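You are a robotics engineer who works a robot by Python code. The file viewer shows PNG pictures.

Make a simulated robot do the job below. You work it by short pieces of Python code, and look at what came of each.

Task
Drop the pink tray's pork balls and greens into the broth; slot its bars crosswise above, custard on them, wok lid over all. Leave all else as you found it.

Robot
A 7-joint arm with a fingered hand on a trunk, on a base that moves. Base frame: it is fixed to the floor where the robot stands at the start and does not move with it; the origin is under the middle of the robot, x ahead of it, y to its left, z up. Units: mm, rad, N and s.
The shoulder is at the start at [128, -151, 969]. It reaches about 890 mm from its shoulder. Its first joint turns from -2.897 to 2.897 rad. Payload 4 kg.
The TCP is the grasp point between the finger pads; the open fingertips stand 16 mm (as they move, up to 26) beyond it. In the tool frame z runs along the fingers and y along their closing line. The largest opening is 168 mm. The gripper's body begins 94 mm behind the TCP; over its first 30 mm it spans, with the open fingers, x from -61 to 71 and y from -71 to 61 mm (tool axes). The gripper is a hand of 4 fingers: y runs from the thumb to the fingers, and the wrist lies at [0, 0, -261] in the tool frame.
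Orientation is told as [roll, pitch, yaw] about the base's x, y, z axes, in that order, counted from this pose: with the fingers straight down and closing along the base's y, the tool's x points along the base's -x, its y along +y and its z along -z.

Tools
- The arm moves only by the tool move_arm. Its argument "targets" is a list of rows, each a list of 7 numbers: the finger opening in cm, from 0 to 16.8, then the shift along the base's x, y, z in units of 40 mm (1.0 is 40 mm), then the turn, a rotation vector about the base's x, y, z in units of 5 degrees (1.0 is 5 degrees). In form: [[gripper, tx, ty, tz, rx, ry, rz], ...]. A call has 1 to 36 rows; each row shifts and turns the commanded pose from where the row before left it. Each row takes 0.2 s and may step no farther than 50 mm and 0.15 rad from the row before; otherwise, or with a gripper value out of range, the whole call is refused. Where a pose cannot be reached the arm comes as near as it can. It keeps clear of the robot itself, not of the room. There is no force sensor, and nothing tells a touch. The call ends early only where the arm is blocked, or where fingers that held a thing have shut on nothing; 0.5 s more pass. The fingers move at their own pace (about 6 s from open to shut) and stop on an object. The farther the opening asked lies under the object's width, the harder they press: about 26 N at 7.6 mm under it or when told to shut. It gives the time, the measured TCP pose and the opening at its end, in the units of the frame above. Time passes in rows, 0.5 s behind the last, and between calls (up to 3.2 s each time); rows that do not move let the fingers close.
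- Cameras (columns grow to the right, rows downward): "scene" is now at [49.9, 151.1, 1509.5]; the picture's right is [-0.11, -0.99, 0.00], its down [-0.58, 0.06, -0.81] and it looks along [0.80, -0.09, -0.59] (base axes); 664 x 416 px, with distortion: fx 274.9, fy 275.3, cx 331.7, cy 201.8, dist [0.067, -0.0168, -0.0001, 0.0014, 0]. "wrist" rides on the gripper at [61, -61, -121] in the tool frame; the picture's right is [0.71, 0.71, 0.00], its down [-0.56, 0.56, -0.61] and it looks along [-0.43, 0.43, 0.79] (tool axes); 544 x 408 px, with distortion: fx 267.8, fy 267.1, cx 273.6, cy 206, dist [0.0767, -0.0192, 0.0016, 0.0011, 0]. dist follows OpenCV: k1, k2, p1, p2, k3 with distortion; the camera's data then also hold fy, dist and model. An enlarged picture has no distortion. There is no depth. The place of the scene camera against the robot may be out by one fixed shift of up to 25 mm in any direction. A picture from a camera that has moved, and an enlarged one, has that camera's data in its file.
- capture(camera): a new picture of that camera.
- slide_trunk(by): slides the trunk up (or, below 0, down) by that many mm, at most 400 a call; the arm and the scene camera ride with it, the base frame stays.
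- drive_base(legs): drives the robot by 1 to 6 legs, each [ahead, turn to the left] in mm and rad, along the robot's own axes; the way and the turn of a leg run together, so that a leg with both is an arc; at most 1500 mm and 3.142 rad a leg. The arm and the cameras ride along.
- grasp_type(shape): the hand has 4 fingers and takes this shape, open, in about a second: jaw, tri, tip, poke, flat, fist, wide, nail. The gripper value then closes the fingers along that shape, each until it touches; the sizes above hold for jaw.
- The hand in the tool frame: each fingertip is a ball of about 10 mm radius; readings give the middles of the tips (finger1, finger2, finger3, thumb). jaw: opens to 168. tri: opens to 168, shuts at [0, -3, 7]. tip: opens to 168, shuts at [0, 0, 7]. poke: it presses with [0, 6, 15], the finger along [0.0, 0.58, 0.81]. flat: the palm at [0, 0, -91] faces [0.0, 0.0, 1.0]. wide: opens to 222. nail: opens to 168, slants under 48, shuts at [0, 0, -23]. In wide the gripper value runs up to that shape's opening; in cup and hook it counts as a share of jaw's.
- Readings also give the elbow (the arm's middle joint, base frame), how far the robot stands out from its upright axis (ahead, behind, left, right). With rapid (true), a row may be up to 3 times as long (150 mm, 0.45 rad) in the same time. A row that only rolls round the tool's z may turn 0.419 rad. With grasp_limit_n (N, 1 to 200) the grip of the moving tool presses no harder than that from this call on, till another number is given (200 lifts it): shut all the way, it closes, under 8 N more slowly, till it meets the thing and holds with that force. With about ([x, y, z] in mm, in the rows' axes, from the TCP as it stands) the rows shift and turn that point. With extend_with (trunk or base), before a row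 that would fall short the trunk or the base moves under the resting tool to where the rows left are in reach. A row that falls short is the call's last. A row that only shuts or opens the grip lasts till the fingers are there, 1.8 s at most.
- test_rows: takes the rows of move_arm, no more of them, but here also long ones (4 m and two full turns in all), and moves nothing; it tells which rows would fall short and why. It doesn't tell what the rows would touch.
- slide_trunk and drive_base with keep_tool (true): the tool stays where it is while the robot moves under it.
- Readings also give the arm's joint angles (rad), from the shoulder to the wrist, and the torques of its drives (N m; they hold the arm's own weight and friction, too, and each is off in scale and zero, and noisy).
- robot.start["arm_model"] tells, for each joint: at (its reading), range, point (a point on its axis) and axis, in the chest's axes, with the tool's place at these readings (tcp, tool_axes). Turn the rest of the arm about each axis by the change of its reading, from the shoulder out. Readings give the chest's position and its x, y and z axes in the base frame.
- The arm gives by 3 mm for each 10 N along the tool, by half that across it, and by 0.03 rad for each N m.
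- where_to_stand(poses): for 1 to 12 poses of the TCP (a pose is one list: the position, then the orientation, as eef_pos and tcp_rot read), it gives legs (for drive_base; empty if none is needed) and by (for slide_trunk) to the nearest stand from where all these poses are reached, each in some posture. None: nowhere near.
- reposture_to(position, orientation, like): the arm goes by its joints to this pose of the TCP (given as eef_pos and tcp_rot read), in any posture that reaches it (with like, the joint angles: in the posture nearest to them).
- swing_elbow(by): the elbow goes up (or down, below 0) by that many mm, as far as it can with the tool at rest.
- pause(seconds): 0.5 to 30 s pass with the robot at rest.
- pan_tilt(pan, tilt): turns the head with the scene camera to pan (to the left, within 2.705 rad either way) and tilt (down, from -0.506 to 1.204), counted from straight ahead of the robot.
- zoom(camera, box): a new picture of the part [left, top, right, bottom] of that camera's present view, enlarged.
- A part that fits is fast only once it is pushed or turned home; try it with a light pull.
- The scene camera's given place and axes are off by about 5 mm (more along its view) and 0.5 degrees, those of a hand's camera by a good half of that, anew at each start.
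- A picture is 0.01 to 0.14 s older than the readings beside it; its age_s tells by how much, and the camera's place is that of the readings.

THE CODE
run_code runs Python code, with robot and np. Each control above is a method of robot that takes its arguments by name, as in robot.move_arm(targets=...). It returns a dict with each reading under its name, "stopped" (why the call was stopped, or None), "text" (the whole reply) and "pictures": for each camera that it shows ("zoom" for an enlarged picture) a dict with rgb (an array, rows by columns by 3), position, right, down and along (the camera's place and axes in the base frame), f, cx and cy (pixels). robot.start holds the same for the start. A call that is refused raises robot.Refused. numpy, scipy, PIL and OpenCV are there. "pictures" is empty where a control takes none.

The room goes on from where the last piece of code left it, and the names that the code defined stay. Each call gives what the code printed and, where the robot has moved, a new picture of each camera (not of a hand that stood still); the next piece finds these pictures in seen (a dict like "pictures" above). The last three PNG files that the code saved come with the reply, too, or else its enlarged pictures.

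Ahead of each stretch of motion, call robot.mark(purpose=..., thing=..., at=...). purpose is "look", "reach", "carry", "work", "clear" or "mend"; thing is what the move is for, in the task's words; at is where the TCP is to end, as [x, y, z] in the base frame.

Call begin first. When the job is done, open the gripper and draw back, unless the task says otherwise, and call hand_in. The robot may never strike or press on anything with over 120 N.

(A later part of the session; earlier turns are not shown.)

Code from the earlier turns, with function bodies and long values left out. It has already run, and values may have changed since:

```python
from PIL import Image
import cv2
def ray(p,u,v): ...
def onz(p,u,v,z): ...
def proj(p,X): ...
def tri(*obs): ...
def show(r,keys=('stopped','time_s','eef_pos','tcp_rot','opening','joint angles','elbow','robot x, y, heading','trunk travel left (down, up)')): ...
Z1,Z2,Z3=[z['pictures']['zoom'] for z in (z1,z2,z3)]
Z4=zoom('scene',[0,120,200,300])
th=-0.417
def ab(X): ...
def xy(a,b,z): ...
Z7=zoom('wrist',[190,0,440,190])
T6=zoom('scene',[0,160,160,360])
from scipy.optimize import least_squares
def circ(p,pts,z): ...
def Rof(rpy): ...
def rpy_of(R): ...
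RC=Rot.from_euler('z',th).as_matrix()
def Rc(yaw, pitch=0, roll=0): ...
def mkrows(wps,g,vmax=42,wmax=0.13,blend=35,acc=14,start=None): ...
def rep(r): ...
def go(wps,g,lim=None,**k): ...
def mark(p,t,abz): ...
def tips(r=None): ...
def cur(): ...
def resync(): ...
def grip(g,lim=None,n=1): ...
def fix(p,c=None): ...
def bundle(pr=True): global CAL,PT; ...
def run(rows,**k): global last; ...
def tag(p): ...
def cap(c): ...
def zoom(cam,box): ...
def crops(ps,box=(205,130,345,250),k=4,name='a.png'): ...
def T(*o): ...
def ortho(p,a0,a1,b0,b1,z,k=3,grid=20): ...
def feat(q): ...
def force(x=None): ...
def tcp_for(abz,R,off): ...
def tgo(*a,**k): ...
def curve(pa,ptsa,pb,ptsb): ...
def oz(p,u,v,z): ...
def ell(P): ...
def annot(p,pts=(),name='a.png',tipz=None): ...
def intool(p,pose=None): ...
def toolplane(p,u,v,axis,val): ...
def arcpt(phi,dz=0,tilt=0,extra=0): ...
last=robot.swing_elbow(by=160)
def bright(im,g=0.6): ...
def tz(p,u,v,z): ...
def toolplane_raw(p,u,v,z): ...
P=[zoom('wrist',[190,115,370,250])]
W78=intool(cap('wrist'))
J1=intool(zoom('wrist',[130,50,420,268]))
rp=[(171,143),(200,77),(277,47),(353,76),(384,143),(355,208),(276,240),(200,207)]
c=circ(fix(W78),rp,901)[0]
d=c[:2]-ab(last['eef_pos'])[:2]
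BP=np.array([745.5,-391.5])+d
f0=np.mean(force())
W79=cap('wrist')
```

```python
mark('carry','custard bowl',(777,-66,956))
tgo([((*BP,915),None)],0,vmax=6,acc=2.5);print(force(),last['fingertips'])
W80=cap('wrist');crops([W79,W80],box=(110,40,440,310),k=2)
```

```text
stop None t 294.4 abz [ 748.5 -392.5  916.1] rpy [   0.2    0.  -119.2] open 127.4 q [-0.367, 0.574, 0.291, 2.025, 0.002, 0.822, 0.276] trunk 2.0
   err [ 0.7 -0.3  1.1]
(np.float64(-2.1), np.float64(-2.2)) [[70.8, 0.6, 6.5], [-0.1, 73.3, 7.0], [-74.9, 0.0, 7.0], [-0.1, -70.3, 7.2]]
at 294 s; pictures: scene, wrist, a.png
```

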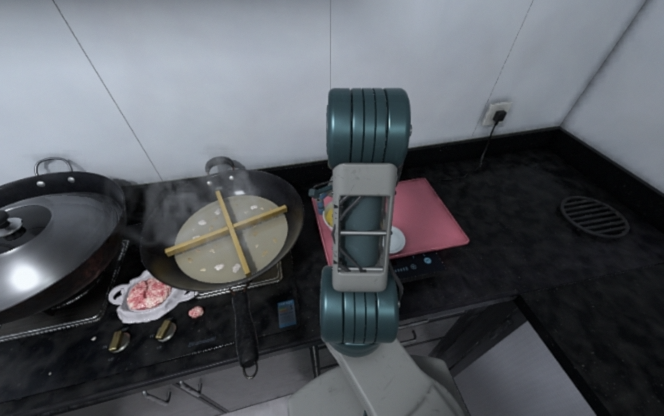

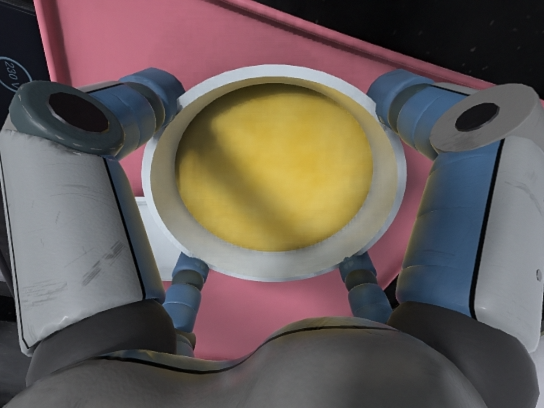

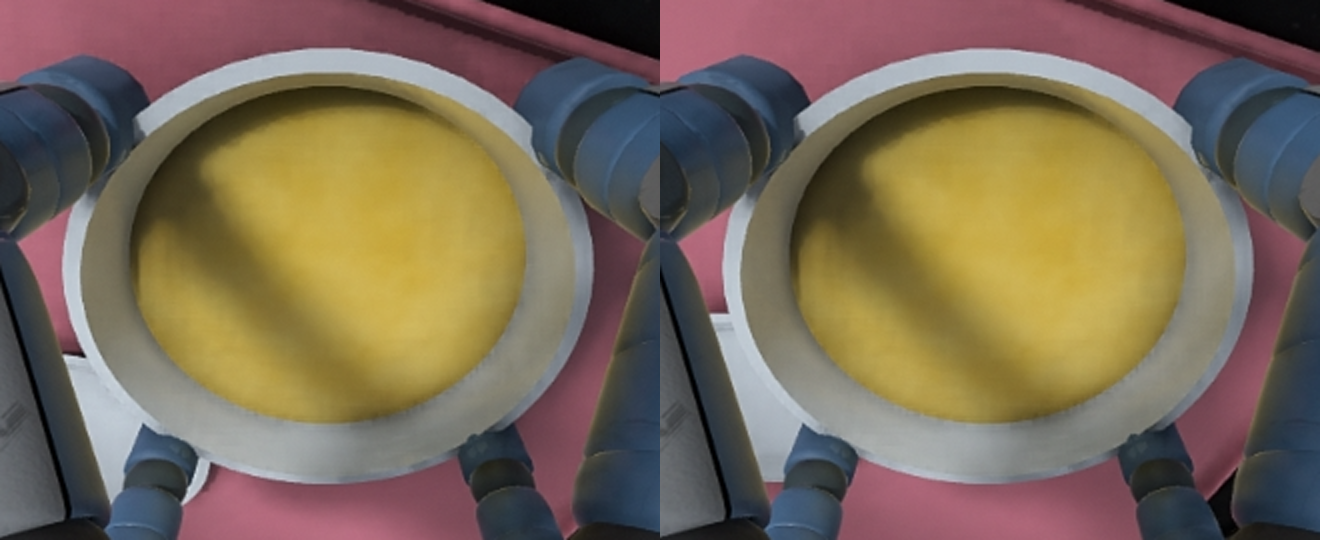

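```python
tgo([((749,-388,1022),None),((774,-80,1022),None),((775.6,-66,990),None),((775.6,-66,961),None)],0,vmax=24,acc=3.5,blend=35)
f0=np.mean(force());print(force());W81=cap('wrist')
for z in (955.5,953.5,951.5):
    tgo([((775.6,-66,z),None)],0,vmax=3,acc=2);f=np.mean(force())-f0;print(z,f)
    if f>2.5:break
G10=zoom('scene',[140,160,320,300])
```

```text
stop None t 300.0 abz [777.2 -65.3 962.9] rpy [   0.2   -0.  -119.1] open 126.9 q [-0.735, 0.251, 0.539, 1.463, 0.007, 1.136, 0.963] trunk 2.0
   err [1.6 0.7 1.9]
(np.float64(-3.4), np.float64(-2.8))
stop None t 301.2 abz [776.8 -64.6 955.7] rpy [   0.2    0.  -119.2] open 126.8 q [-0.737, 0.253, 0.543, 1.477, 0.005, 1.121, 0.963] trunk 2.0
   err [1.2 1.4 0.2]
955.5 1.6499999999999995
stop None t 302.1 abz [776.8 -64.7 956.2] rpy [  -0.1   -0.1 -119.2] open 126.3 q [-0.735, 0.251, 0.55, 1.471, 0.003, 1.124, 0.967] trunk 2.0
   err [1.2 1.3 2.7]
953.5 6.0
at 302 s; pictures: scene, wrist, 479_zoom.png
```

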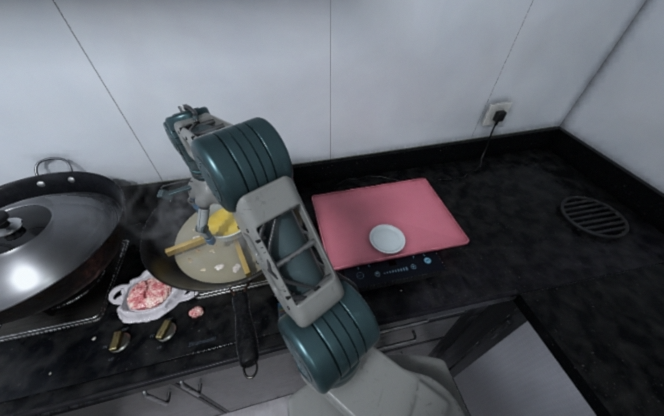

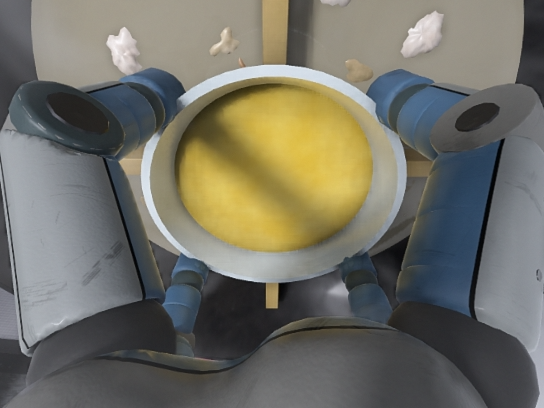

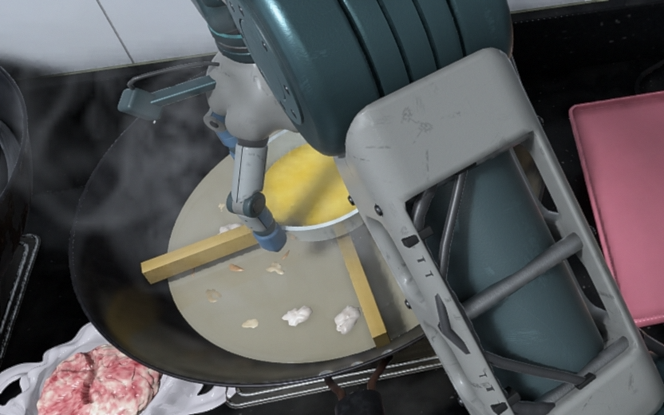

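```python
mark('clear','custard bowl',(775,-66,1030))
try: run([[0,0,0,1/40,0,0,0],[15.8,0,0,0,0,0,0]])
except RuntimeError: pass
K1=zoom('scene',[0,150,160,370]);K2=zoom('scene',[0,200,70,260])
for n,o in [('knob top',((Z3,304,72),(Z4,233,124))),('vent',((Z3,285,116),(Z4,233,178))),('wood end',((Z3,271,308),(Z4,291,380))),('wood root',((Z3,271,222),(Z4,270,296))),('washer',((Z3,304,99),(Z4,249,152),(T6,20,179)))]: print(n,T(*o))
rimZ3=[(142,122),(175,72),(250,45),(320,42),(410,66),(467,125),(430,190),(350,210),(250,203),(180,175)]
rimZ4=[(16,250),(60,175),(150,115),(260,82),(350,71),(425,88),(450,130),(420,195),(340,250),(220,290),(110,303),(40,285)]
rimT6=[(20,65),(100,46),(180,40),(250,60),(282,125),(265,195),(200,278),(100,345),(20,380)]
for z in (1000,1010,1020): print('rim',z,circ(fix(Z3),rimZ3,z),circ(fix(Z4),rimZ4,z),circ(fix(T6),rimT6,z))
Image.fromarray(np.vstack([bright(Z3['rgb'],.7),bright(Z4['rgb'],.7)])).save('a.png');Image.fromarray(np.vstack([bright(K1['rgb'],.7),bright(T6['rgb'],.7)])).save('b.png')
```

```text
stop None t 303.5 abz [776.1 -65.1 955.8] rpy [   0.3    0.  -119.2] open 159.3 q [-0.737, 0.251, 0.546, 1.477, 0.007, 1.115, 0.963] trunk 2.0
   err [0.5 0.9 1.3]
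knob top (array([ 804.3,  382. , 1060.5]), [0.6, 0.6])
vent (array([ 742.7,  388.7, 1027.5]), [0.3, 0.3])
wood end (array([ 395.2,  292.8, 1050. ]), [0.8, 0.8])
wood root (array([580.9, 355.2, 984.5]), [2.1, 2.1])
washer (array([ 790.9,  378.6, 1029. ]), [1.1, 1.3, 1.5])
rim 1000 (array([809. , 381.4, 221.2]), np.float64(9.8)) (array([810. , 384.4, 223. ]), np.float64(11.6)) (array([798.8, 390.6, 227.8]), np.float64(11.0))
rim 1010 (array([792.3, 376.8, 216.7]), np.float64(9.6)) (array([792.8, 377.9, 218.4]), np.float64(11.3)) (array([790.2, 378.9, 223.5]), np.float64(10.8))
rim 1020 (array([775.6, 372.1, 212.2]), np.float64(9.4)) (array([775.5, 371.5, 213.8]), np.float64(11.0)) (array([781.5, 367.2, 219.1]), np.float64(10.6))
at 304 s; pictures: scene, wrist, a.png, b.png
```

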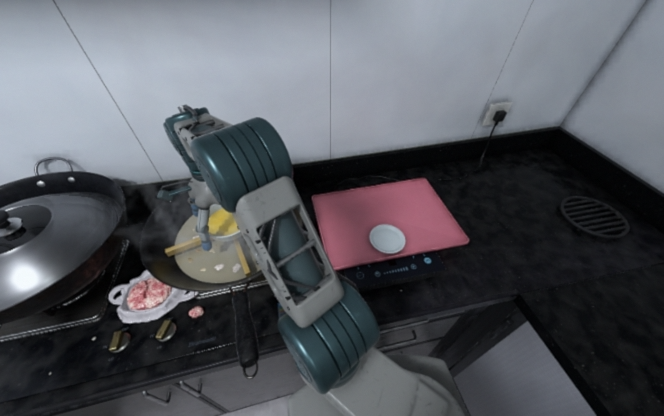

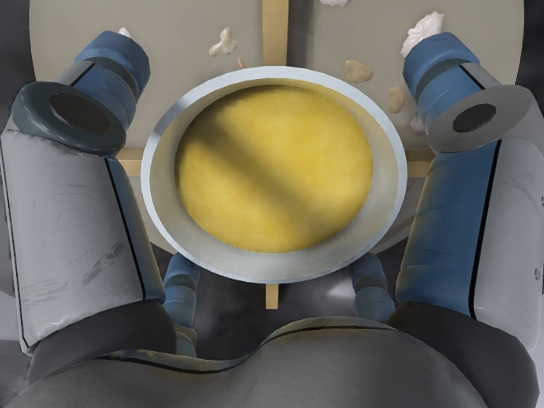

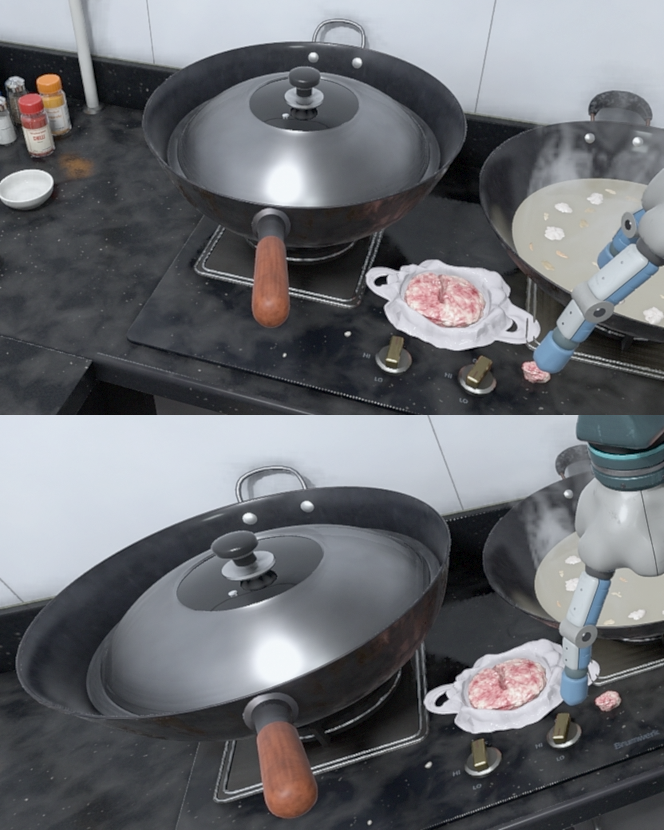

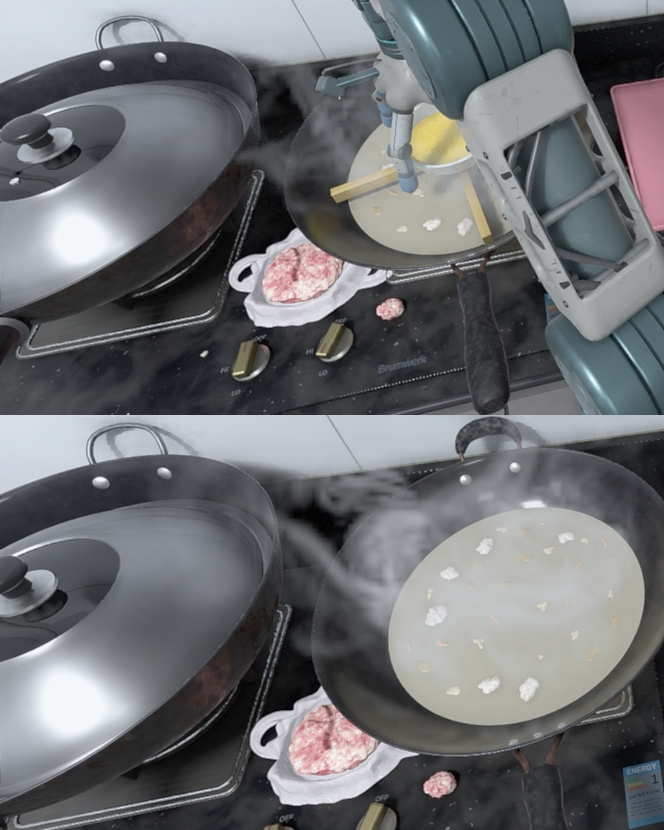

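```python
for n,o in [('knob top',((Z3,304,73),(Z4,233,125),(K1,25,125))),('vent',((Z3,285,116),(Z4,233,178),(K1,15,181))),('washer',((Z3,304,99),(Z4,249,152),(K1,45,146),(T6,22,180)))]: print(n,T(*o))
X=xy(795,380,1060);print('knob dia',32/Z3['f']*np.dot(X-Z3['position'],Z3['along']),'washer',38/Z3['f']*np.dot(X-Z3['position'],Z3['along']),'neck',17/Z3['f']*np.dot(X-Z3['position'],Z3['along']))
for z in (935,945,955,965): print('lid',z,circ(fix(Z3),[(170,165),(169,140),(185,112),(425,112),(440,145),(437,168)],z),circ(fix(Z4),[(100,295),(87,265),(105,215),(340,110),(410,122),(440,150),(436,175)],z),circ(fix(K1),[(130,81),(195,80),(240,102),(252,135)],z))
poses=[[*xy(*p).tolist(),*rpy_of(Rc(-100)).tolist()] for p in [(793,380,1050),(793,380,1160),(778,-66,1160),(778,-66,1030)]]
w=robot.where_to_stand(poses=poses);print(w['text'])
Image.fromarray(bright(K2['rgb'],.6)).save('a.png')
```

```text
knob top (array([ 798.5,  380.2, 1061.6]), [1.1, 0.4, 1.2])
vent (array([ 745.8,  389.7, 1025.5]), [0.5, 0.3, 0.5])
washer (array([ 791.4,  378.6, 1028.5]), [1.0, 1.2, 0.9, 0.1])
knob dia 42.017110707866955 washer 49.89531896559201 neck 22.32159006355432
lid 935 (array([845.4, 391.1, 197.9]), np.float64(3.0)) (array([836.5, 394.6, 195.5]), np.float64(3.4)) (array([798.8, 427.3, 220.4]), np.float64(0.1))
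lid 945 (array([830. , 386.8, 194.4]), np.float64(2.9)) (array([820.8, 388.8, 192. ]), np.float64(3.3)) (array([789.6, 415.9, 216.3]), np.float64(0.1))
lid 955 (array([814.6, 382.5, 190.8]), np.float64(2.9)) (array([805.2, 382.9, 188.4]), np.float64(3.3)) (array([780.2, 404.7, 212.5]), np.float64(0.1))
lid 965 (array([799.2, 378.3, 187.3]), np.float64(2.9)) (array([789.5, 377. , 184.9]), np.float64(3.2)) (array([770.6, 393.7, 208.9]), np.float64(0.1))
legs: None
by: None
at 304 s; pictures: scene, wrist, a.png
```

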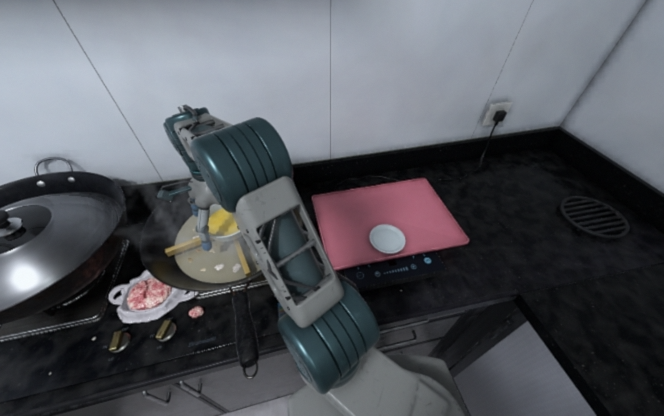

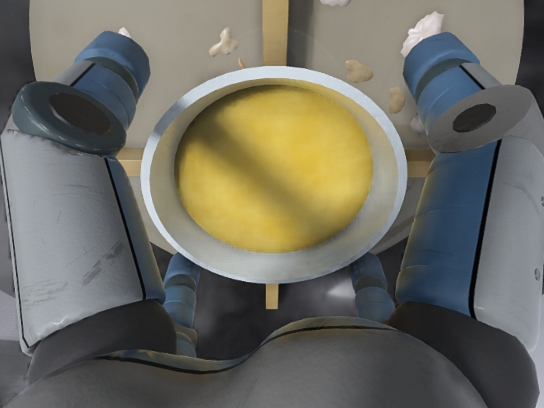

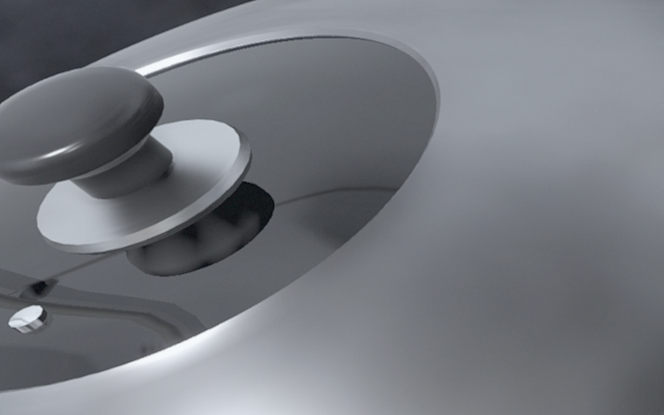

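```python
print([oz(Z7,u,v,z) for u,v,z in [(330,275,20),(400,240,20),(345,238,20),(352,330,220),(440,298,220),(415,347,330)]])
tgo([((775.6,-66,1040),None),((720,-230,1100),Rc(-80)),((645,-415,1115),Rc(-45))],lambda s:158 if s<0.2 else 66,vmax=36,acc=9,blend=30,lim=200)
print(last['stands out'])
G11=zoom('scene',[140,160,320,300])
```

```text
[array([276.4, 463. ,  20. ]), array([130. , 441.4,  20. ]), array([231.7, 398.2,  20. ]), array([279.5, 487.7, 220. ]), array([122.1, 481.2, 220. ]), array([199.5, 491.9, 330. ])]
stop None t 307.4 abz [ 647.7 -413.7 1116.9] rpy [  0.4   0.1 -44.9] open 65.5 q [-0.054, 0.293, -0.358, 2.0, -0.091, 1.497, -0.96] trunk 2.0
   err [2.7 1.3 1.9]
[521.0, 263.0, 267.0, 267.0]
at 307 s; pictures: scene, wrist, 488_zoom.png
```

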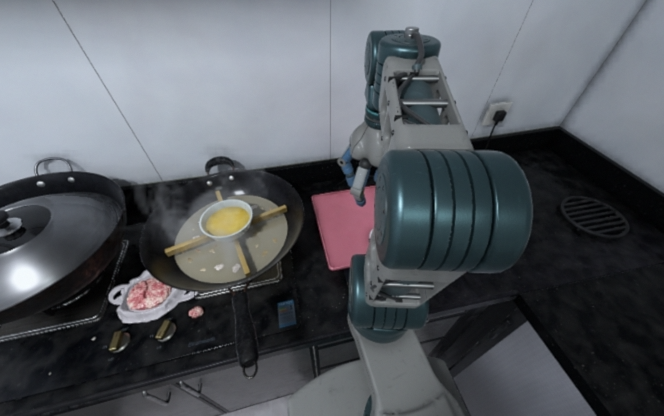

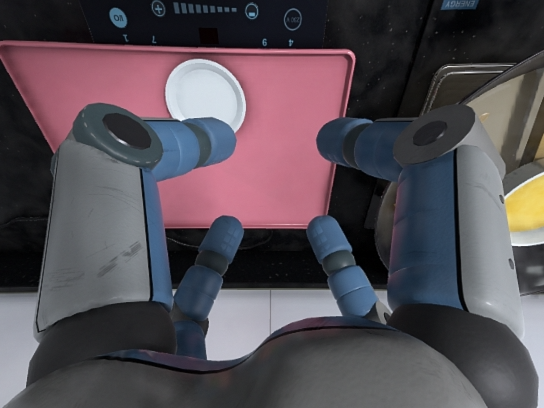

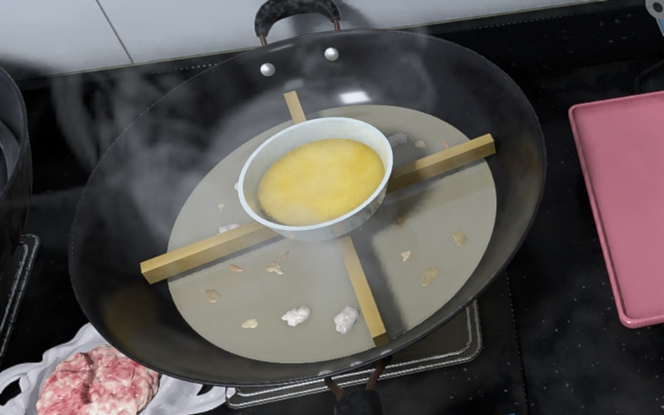

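```python
mark('reach','wok lid',(792,378.5,1045))
def base(r): return ab([*r['robot x, y, heading'][:2],0])[:2],round(r['robot x, y, heading'][2]-th,3)
last=robot.drive_base(legs=[[-140,0],[-103,1.593],[452,0]]);print(last['stopped'],base(last),ab(last['eef_pos']))
```

```text
None (array([-10.2,  26.1]), 1.563) [  28.6  478.3 1117.2]
at 315 s; pictures: scene, wrist
```

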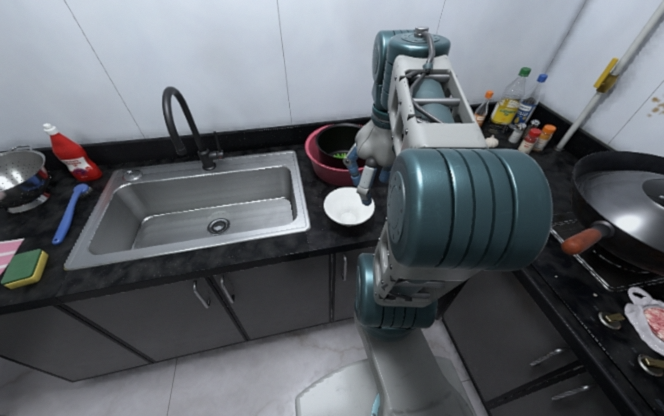

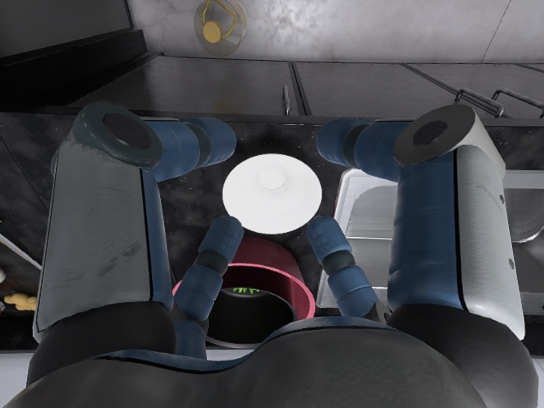

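```python
HD=last['robot x, y, heading'][2]
Wb=cap('wrist');bt=[oz(Wb,u,v,z) for u,v,z in [(211,32,330),(193,25,200),(247,25,100),(220,57,200)]];print(bt)
print(T((Wb,211,32),(Z7,415,347)))
cb=bt[0][:2];p0=base(last)[0]
print(min(np.linalg.norm(cb-(p0+40*np.array([1-np.sin(h),np.cos(h)])+345*np.array([np.cos(h+.8),np.sin(h+.8)])))-80 for h in np.linspace(0,1.56,30)))
```

```text
[array([203.6, 484.9, 330. ]), array([282.3, 482.2, 200. ]), array([119.9, 484.1, 100. ]), array([206.9, 566.2, 200. ])]
(array([201.7, 483.9, 341.7]), [0.3, 0.3])
35.98855046361058
at 315 s; pictures: none, as the robot has not moved
```

```python
last=robot.drive_base(legs=[[63,-1.563],[165,0]]);print(last['stopped'],base(last),ab(last['eef_pos']));rep(last)
HD=last['robot x, y, heading'][2];resync()
```

```text
None (array([193.7,  73.9]), 0.037) [ 648.8   52.5 1116.7]
stop None t 320.3 abz [ 648.8   52.5 1116.7] rpy [  0.3   0.1 -41.7] open 65.6 q [-0.058, 0.288, -0.36, 2.0, -0.08, 1.499, -0.963] trunk 2.0
at 320 s; pictures: scene, wrist
```

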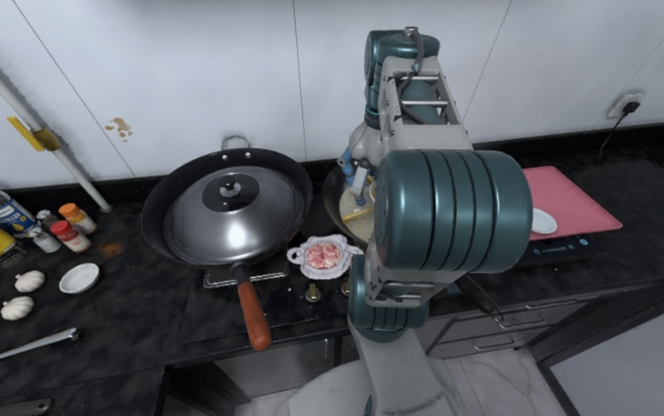

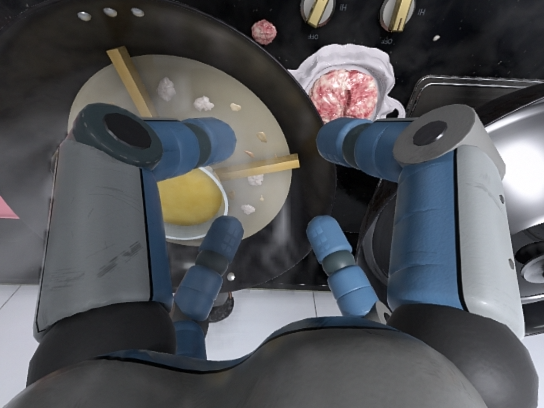

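```python
W82=intool(cap('wrist'));K3=zoom('scene',[130,125,330,275]);K4=zoom('scene',[200,250,400,400]);K5=zoom('scene',[200,168,262,214])
print('bar ends',oz(W82,297,161,923),oz(W82,115,49,923),'was (733.9,93.2)')
print('broth',circ(fix(W82),[(72,105),(100,70),(160,54),(220,65),(265,100),(288,145),(285,200),(255,237)],893))
print('wood end',T((K4,165,245),(Z3,271,308),(Z4,291,380)))
rows=mkrows([((740,250,1112),Rc(-25)),((792,378.5,1100),Rc(-20)),((792,378.5,1045),None),((792,378.5,1115),None),((778,-66,1115),None),((778,-66,1007),None)],66,vmax=80,acc=80,blend=2)
print(robot.test_rows(targets=rows)['text'])
```

```text
bar ends [730.4  88.6 923. ] [ 618.3 -108.6  923. ] was (733.9,93.2)
broth (array([780. , -66.4, 156.9]), np.float64(4.1))
wood end (array([ 423. ,  315.8, 1019.5]), [20.5, 13.2, 7.3])
every row is in reach
fingertips at the last pose, as now bent (base frame): [[653.0, -346.0, 1001.0], [712.0, -345.0, 1001.0], [714.0, -405.0, 1001.0], [654.0, -405.0, 1002.0]]
at 320 s; pictures: scene, wrist, 496_zoom.png, 497_zoom.png, 498_zoom.png
```

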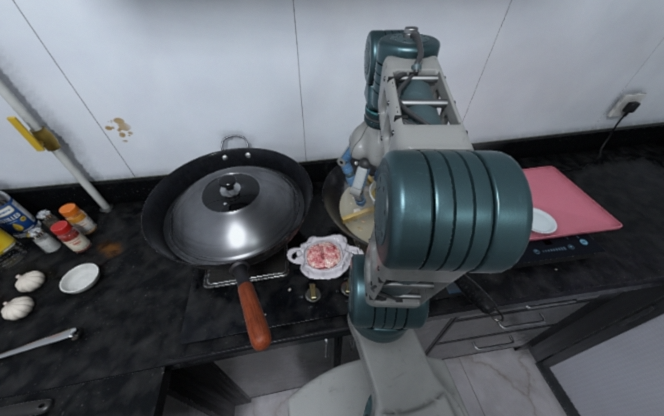

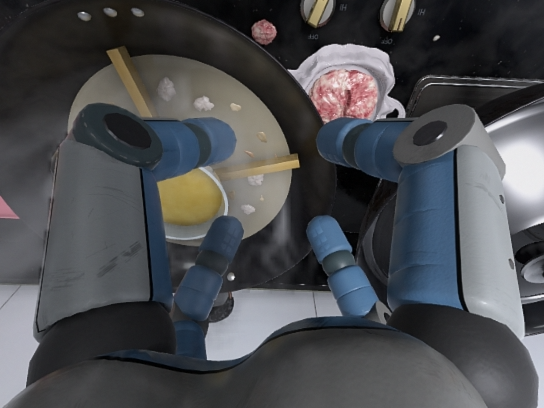

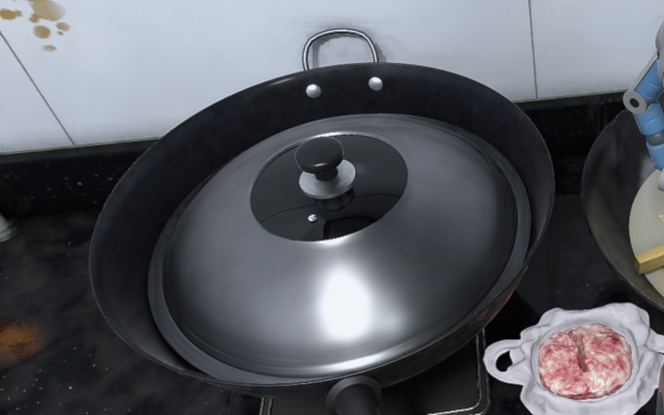

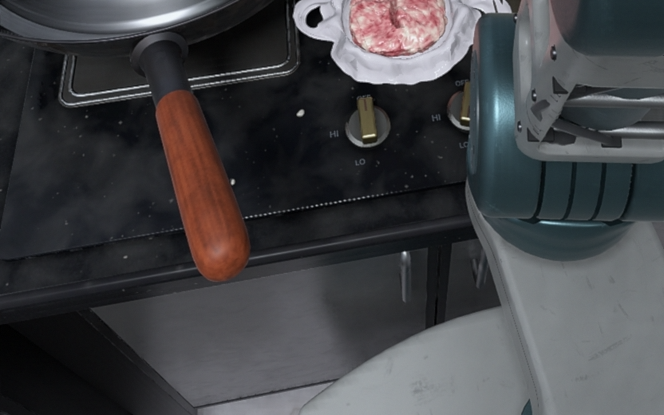

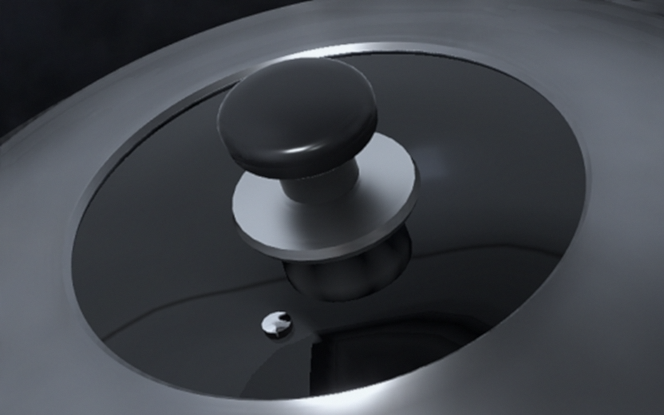

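```python
print('wood end',T((K4,220,255),(Z3,271,308),(Z4,291,380)))
print('head',T((K5,297,118),(K2,72,125)),'washer',T((K5,324,190),(K2,142,183)),'vent',T((K5,277,324),(K2,28,318)))
print('lid edge',[circ(fix(K3),[(148,285),(165,222),(230,152),(310,120),(380,113),(460,127),(515,170),(532,220),(520,265),(185,355),(240,383)],z) for z in (955,962,969)])
def shoulder(r=None):
    r=r or last;p,h=base(r);q=r['joint angles'];j=p+60*np.array([np.cos(h),np.sin(h)]);return (j+166*np.array([np.cos(h-q[0]),np.sin(h-q[0])])).round()
tgo([((755,290,1100),Rc(-22))],66,vmax=34,acc=10);print(shoulder())
```

```text
wood end (array([ 399.4,  296. , 1045.2]), [2.5, 2.0, 0.8])
head (array([ 799.6,  384.1, 1053.3]), [0.2, 0.2]) washer (array([ 798.2,  383.4, 1026. ]), [0.4, 0.4]) vent (array([ 748.5,  393.2, 1022.4]), [0.3, 0.3])
lid edge [(array([800.6, 384. , 188.7]), np.float64(6.2)), (array([793.7, 381.9, 186.4]), np.float64(6.0)), (array([786.6, 379.8, 184.1]), np.float64(6.0))]
stop None t 323.0 abz [ 755.6  290.1 1098.7] rpy [ -0.2  -0.1 -21.9] open 65.6 q [-0.398, 0.031, 0.209, 1.461, 0.024, 1.473, -0.813] trunk 2.0
   err [ 0.6  0.1 -1.3]
[404. 146.]
at 323 s; pictures: scene, wrist
```

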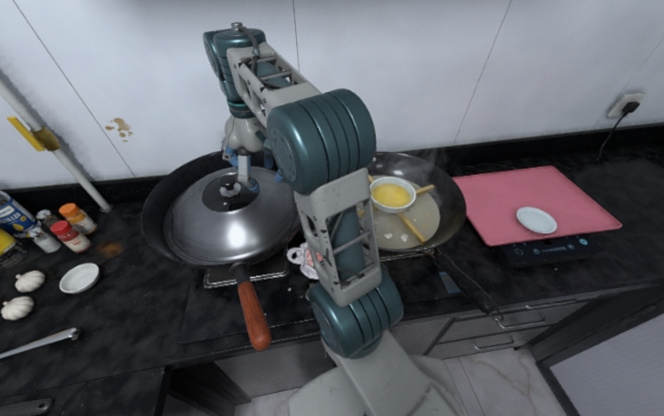

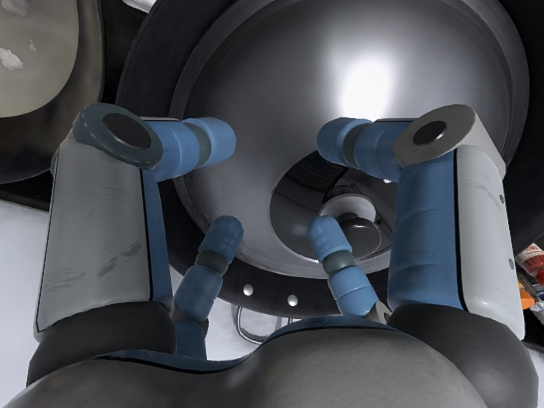

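```python
K6=intool(zoom('wrist',[280,160,420,265]));K7=zoom('scene',[340,140,500,260])
tgo([((796,381,1092),Rc(-18))],64,vmax=26,acc=8);print(shoulder())
K8=intool(zoom('wrist',[190,95,370,230]))
Image.fromarray(bright(np.hstack([K6['rgb'],K8['rgb']]))).save('a.png');Image.fromarray(K7['rgb']).save('b.png')
```

```text
stop None t 324.8 abz [ 794.5  380.5 1091.5] rpy [ -0.1   0.2 -18.2] open 63.9 q [-0.473, -0.012, 0.552, 0.991, -0.002, 1.6, -0.733] trunk 2.0
   err [-1.5 -0.5 -0.5]
[398. 157.]
at 325 s; pictures: scene, wrist, a.png, b.png
```

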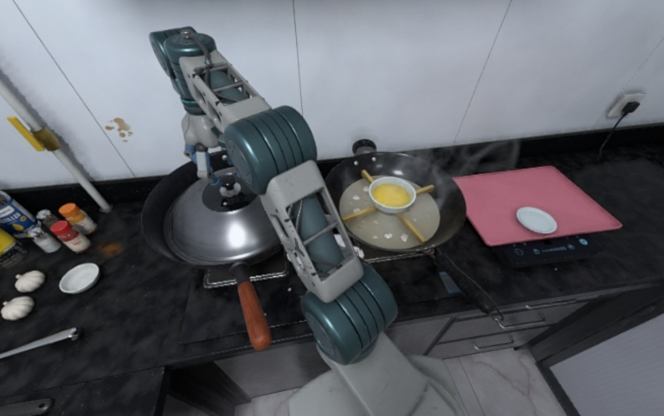

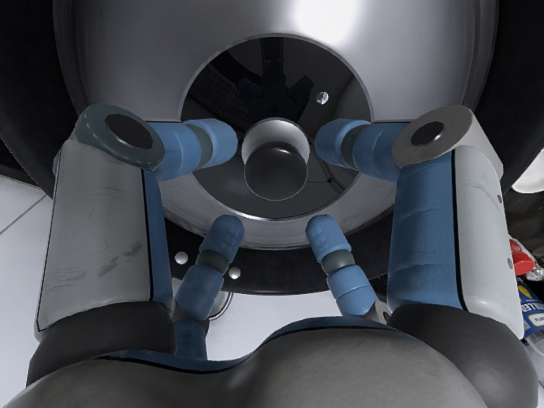

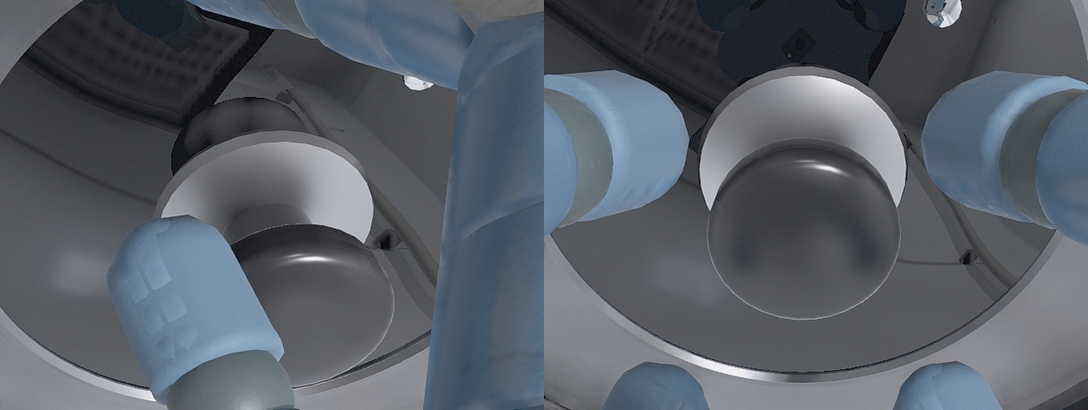

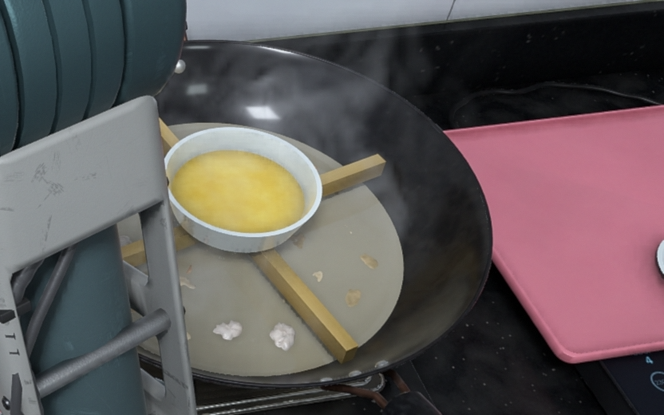

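```python
for z in (1023,1027,1031): print('washer',z,circ(fix(K6),[(165,205),(200,162),(275,141),(345,163),(373,210)],z),circ(fix(K8),[(157,165),(190,100),(259,75),(330,100),(362,165),(354,205),(164,205)],z))
print('head',T((K6,305,307),(K8,259.5,232)))
K9=zoom('scene',[320,140,480,260])
print('bowl',circ(fix(K7),[(165,165),(190,135),(235,126),(295,148),(323,190),(300,222),(250,237),(190,212)],965))
print('rim',circ(fix(K7),[(200,41),(300,52),(400,97),(470,170),(493,245),(465,315),(380,372),(290,388),(190,375)],956))
print('bar ends',oz(K7,381,158,923),oz(K7,352,349,923),'expected (825,-230),(620,-111)')
```

```text
washer 1023 (array([802.8, 386. ,  26.4]), np.float64(0.7)) (array([802.2, 385.6,  26.4]), np.float64(0.1))
washer 1027 (array([800.3, 383.4,  25.9]), np.float64(0.7)) (array([800.4, 384.7,  25.8]), np.float64(0.1))
washer 1031 (array([797.8, 380.8,  25.3]), np.float64(0.6)) (array([798.6, 383.7,  25.3]), np.float64(0.1))
head (array([ 797.5,  384. , 1057.9]), [1.2, 1.2])
bowl (array([776.2, -67.3,  66.4]), np.float64(2.7))
rim (array([778.7, -65.4, 208.2]), np.float64(1.5))
bar ends [ 820.5 -224.7  923. ] [ 618.  -110.1  923. ] expected (825,-230),(620,-111)
at 325 s; pictures: 508_zoom.png
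```

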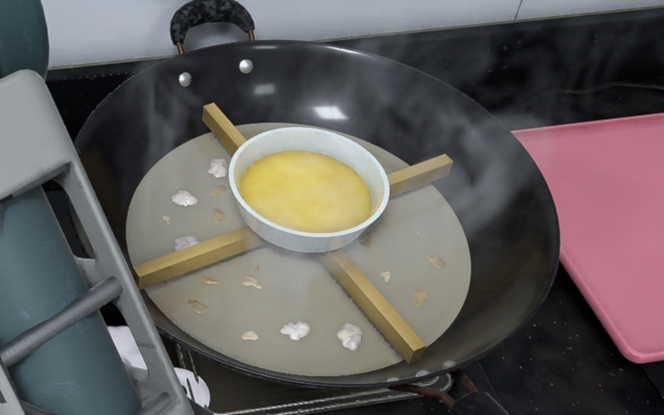

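```python
mark('reach','wok lid',(800,385,1043))
tgo([((800.3,385,1078),None),((800.3,385,1043.5),None)],60,vmax=13,acc=6,blend=6);print(force(),shoulder())
P=[cap('wrist')]
grip(0,18,n=2);print(force())
P.append(cap('wrist'))
crops(P,box=(160,110,400,290),k=2)
K5=zoom('scene',[200,168,262,214])
```

```text
stop None t 326.6 abz [ 798.8  386.1 1045.8] rpy [ -0.1   0.1 -18.2] open 58.5 q [-0.469, -0.021, 0.567, 1.129, 0.002, 1.447, -0.731] trunk 2.0
   err [-1.5  1.1  2.3]
(np.float64(0.1), np.float64(-0.4)) [399. 156.]
stop None t 329.5 abz [ 798.5  385.8 1045.4] rpy [ -0.1   0.2 -18.2] open 32.4 q [-0.469, -0.019, 0.564, 1.134, -0.002, 1.445, -0.726] trunk 2.0
   err [-1.8  0.8  1.9]
   tips [[19.1, 0.3, 4.4], [0.0, 18.4, 4.2], [-22.9, -0.5, 4.7], [0.0, -23.7, 5.1]]
(np.float64(-6.7), np.float64(-6.0))
at 329 s; pictures: scene, wrist, a.png
```

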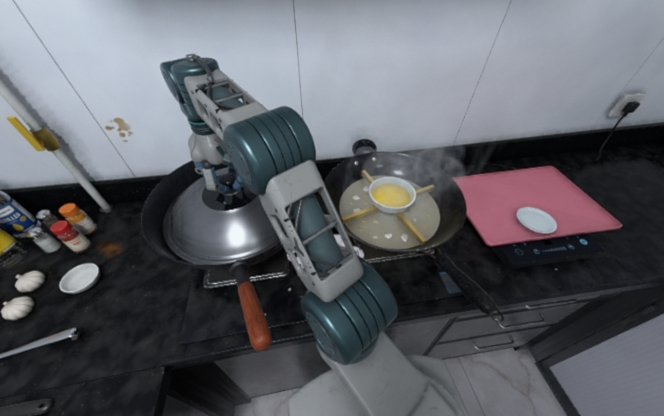

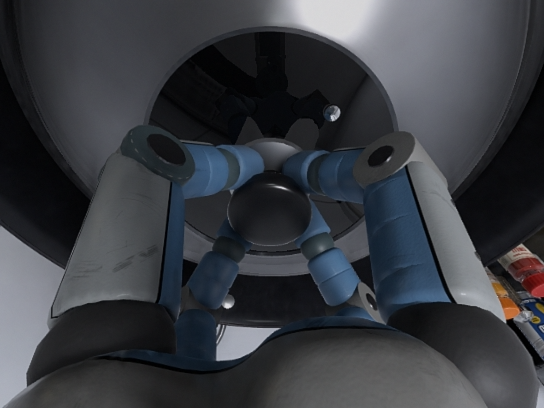

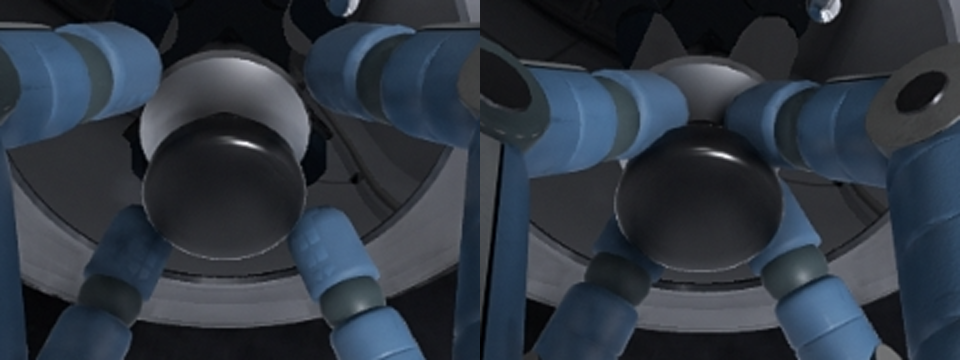

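```python
mark('carry','wok lid',(777,-65,1010))
tgo([((799,385,1070),None),((794,380,1122),None)],0,vmax=12,acc=3,blend=10);print(force(),shoulder(),last['fingertips'])
K3=zoom('scene',[110,110,330,275])
```

```text
stop None t 332.7 abz [ 792.8  379.1 1122.1] rpy [ -0.1   0.2 -18.2] open 32.4 q [-0.468, -0.021, 0.583, 0.833, 0.002, 1.728, -0.731] trunk 2.0
   err [-1.2 -0.9  0.1]
(np.float64(-7.5), np.float64(-8.7)) [399. 156.] [[18.9, -0.5, 5.5], [0.0, 18.4, 4.2], [-22.9, -0.5, 4.7], [0.1, -21.9, 4.8]]
at 333 s; pictures: scene, wrist, 516_zoom.png
```

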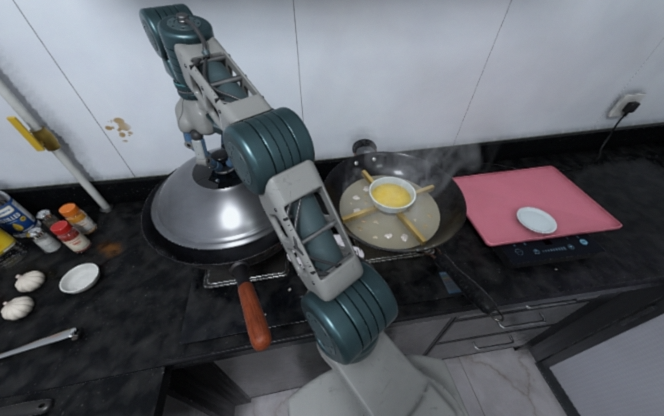

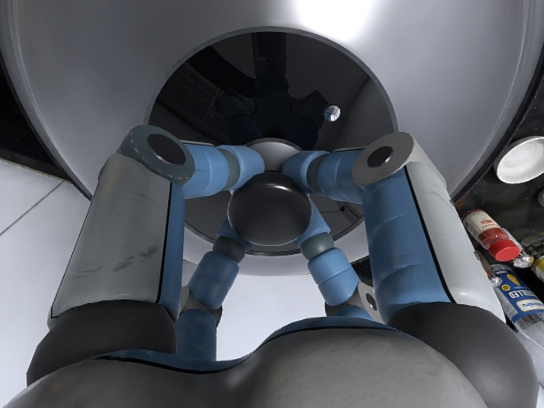

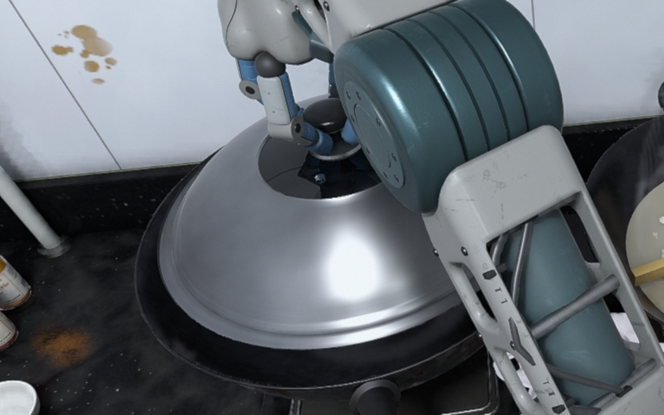

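```python
W83=intool(cap('wrist'))
def fit3(obs,x0):
    R_=[ray(fix(p),u,v) for p,q in obs for u,v in q]
    def f(x):
        n=np.array([x[4],x[5],1.]);n=RC@n/np.linalg.norm(n);c=xy(*x[:3])
        return [np.linalg.norm(o+d*((c-o)@n)/(d@n)-c)-x[3] for o,d in R_]+[x[4]*20,x[5]*20]
    s=least_squares(f,x0,loss='soft_l1');return s.x[:4].round(1),np.degrees(s.x[4:]).round(1),np.abs(s.fun).max().round(1)
print(fit3([(K3,[(158,258),(165,220),(180,195),(175,300),(230,338),(305,350),(390,337),(460,304)]),(W83,[(2,62),(30,125),(80,190),(262,276),(310,274),(460,193),(510,135),(540,70)])],[794,378,1040,186,0,0]))
print('left rim',fit3([(K3,[(135,270),(148,225),(185,178),(160,335),(230,378),(320,388),(420,368)]),(K1,[(30,57),(100,44),(170,42),(230,55),(257,95)]),(Z3,[(142,122),(175,72),(250,45),(320,42),(410,66),(467,125)])],[800,384,1005,220,0,0]))
```

```text
(array([ 787.3,  375.4, 1036.3,  185.6]), array([-1.2, -0. ]), np.float64(3.3))
left rim (array([ 795.9,  379. , 1006.6,  214.1]), array([-0.8, -1.4]), np.float64(31.5))
at 333 s; pictures: none, as the robot has not moved
```

```python
tgo([((781,-62,1124),None),((781,-62,1060),None)],0,vmax=24,acc=4,blend=18);print(force(),shoulder(),last['fingertips'])
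W84=intool(cap('wrist'));K9=zoom('scene',[310,125,490,260])
```

```text
stop None t 338.7 abz [ 780.2  -63.1 1059.8] rpy [  0.1   0.2 -18.2] open 32.4 q [0.134, 0.225, 0.225, 1.58, 0.003, 1.339, -1.58] trunk 2.0
   err [-0.8 -1.1 -0.2]
(np.float64(-7.4), np.float64(-6.9)) [419.  60.] [[18.7, 0.2, 5.6], [0.0, 18.4, 4.2], [-22.6, -0.7, 3.3], [0.1, -21.9, 4.8]]
at 339 s; pictures: scene, wrist, 521_zoom.png
```

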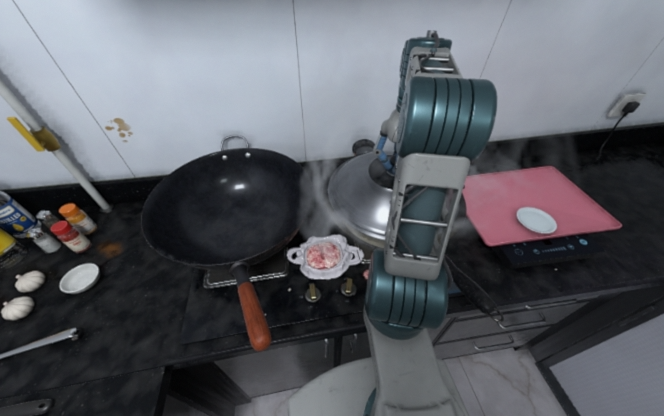

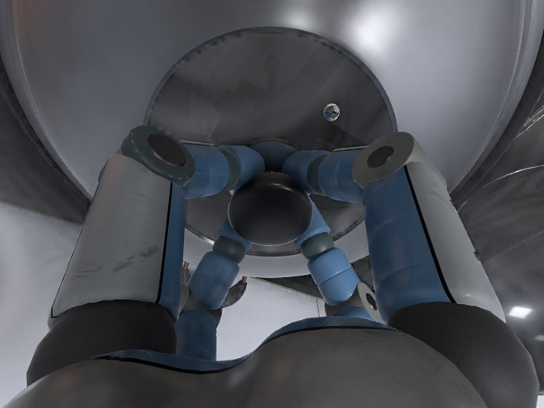

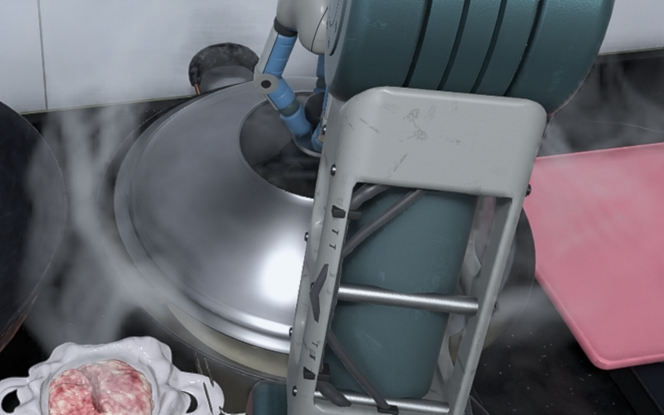

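```python
tgo([((781.5,-62,1021),None)],0,vmax=12,acc=4);print(force())
for z in (1015,1012,1009.5,1007,1004.5,1002):
    if np.mean(force())>-0.8:break
    tgo([((781.5,-62,z),None)],0,vmax=3,acc=3);print(z,force(),last['fingertips'])
W85=intool(cap('wrist'));K9=zoom('scene',[310,125,490,260])
```

```text
stop None t 340.4 abz [ 778.7  -64.8 1027. ] rpy [  0.3  -0.6 -18.4] open 32.4 q [0.133, 0.234, 0.236, 1.682, -0.009, 1.216, -1.576] trunk 2.0
   err [-2.8 -2.8  6. ]
(np.float64(10.6), np.float64(5.1))
at 342 s; pictures: scene, wrist, 525_zoom.png
```

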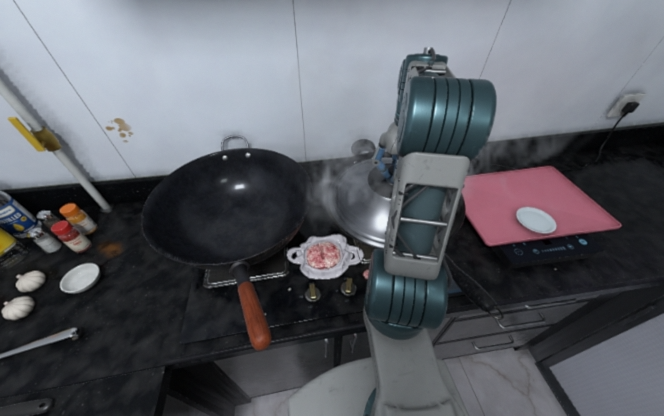

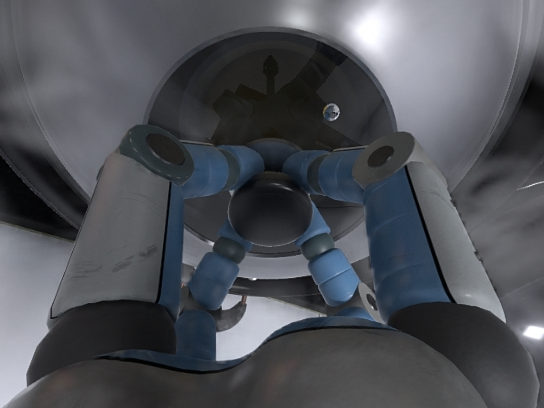

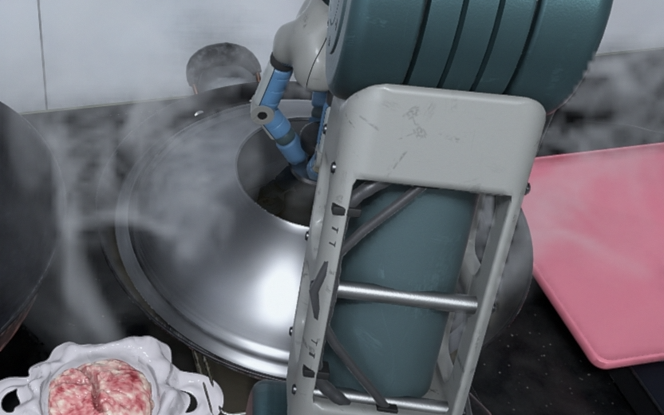

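```python
tgo([((779.5,-64,1027),None)],0,vmax=4,acc=3);print(force())
W85=intool(cap('wrist'));K9=zoom('scene',[310,125,490,260]);K10=zoom('scene',[315,190,395,260])
Image.fromarray(cv2.resize(bright(W85['rgb']),None,fx=2,fy=2,interpolation=cv2.INTER_CUBIC)).save('a.png')
Image.fromarray(bright(K9['rgb'])).save('b.png');Image.fromarray(bright(K10['rgb'])).save('c.png')
```

```text
stop None t 342.9 abz [ 779.2  -62.7 1028.2] rpy [  0.1  -0.1 -17.9] open 33.6 q [0.136, 0.232, 0.234, 1.677, -0.01, 1.227, -1.583] trunk 2.0
   err [-0.3  1.3  1.2]
(np.float64(-4.7), np.float64(-5.3))
at 343 s; pictures: scene, wrist, a.png, b.png, c.png
```

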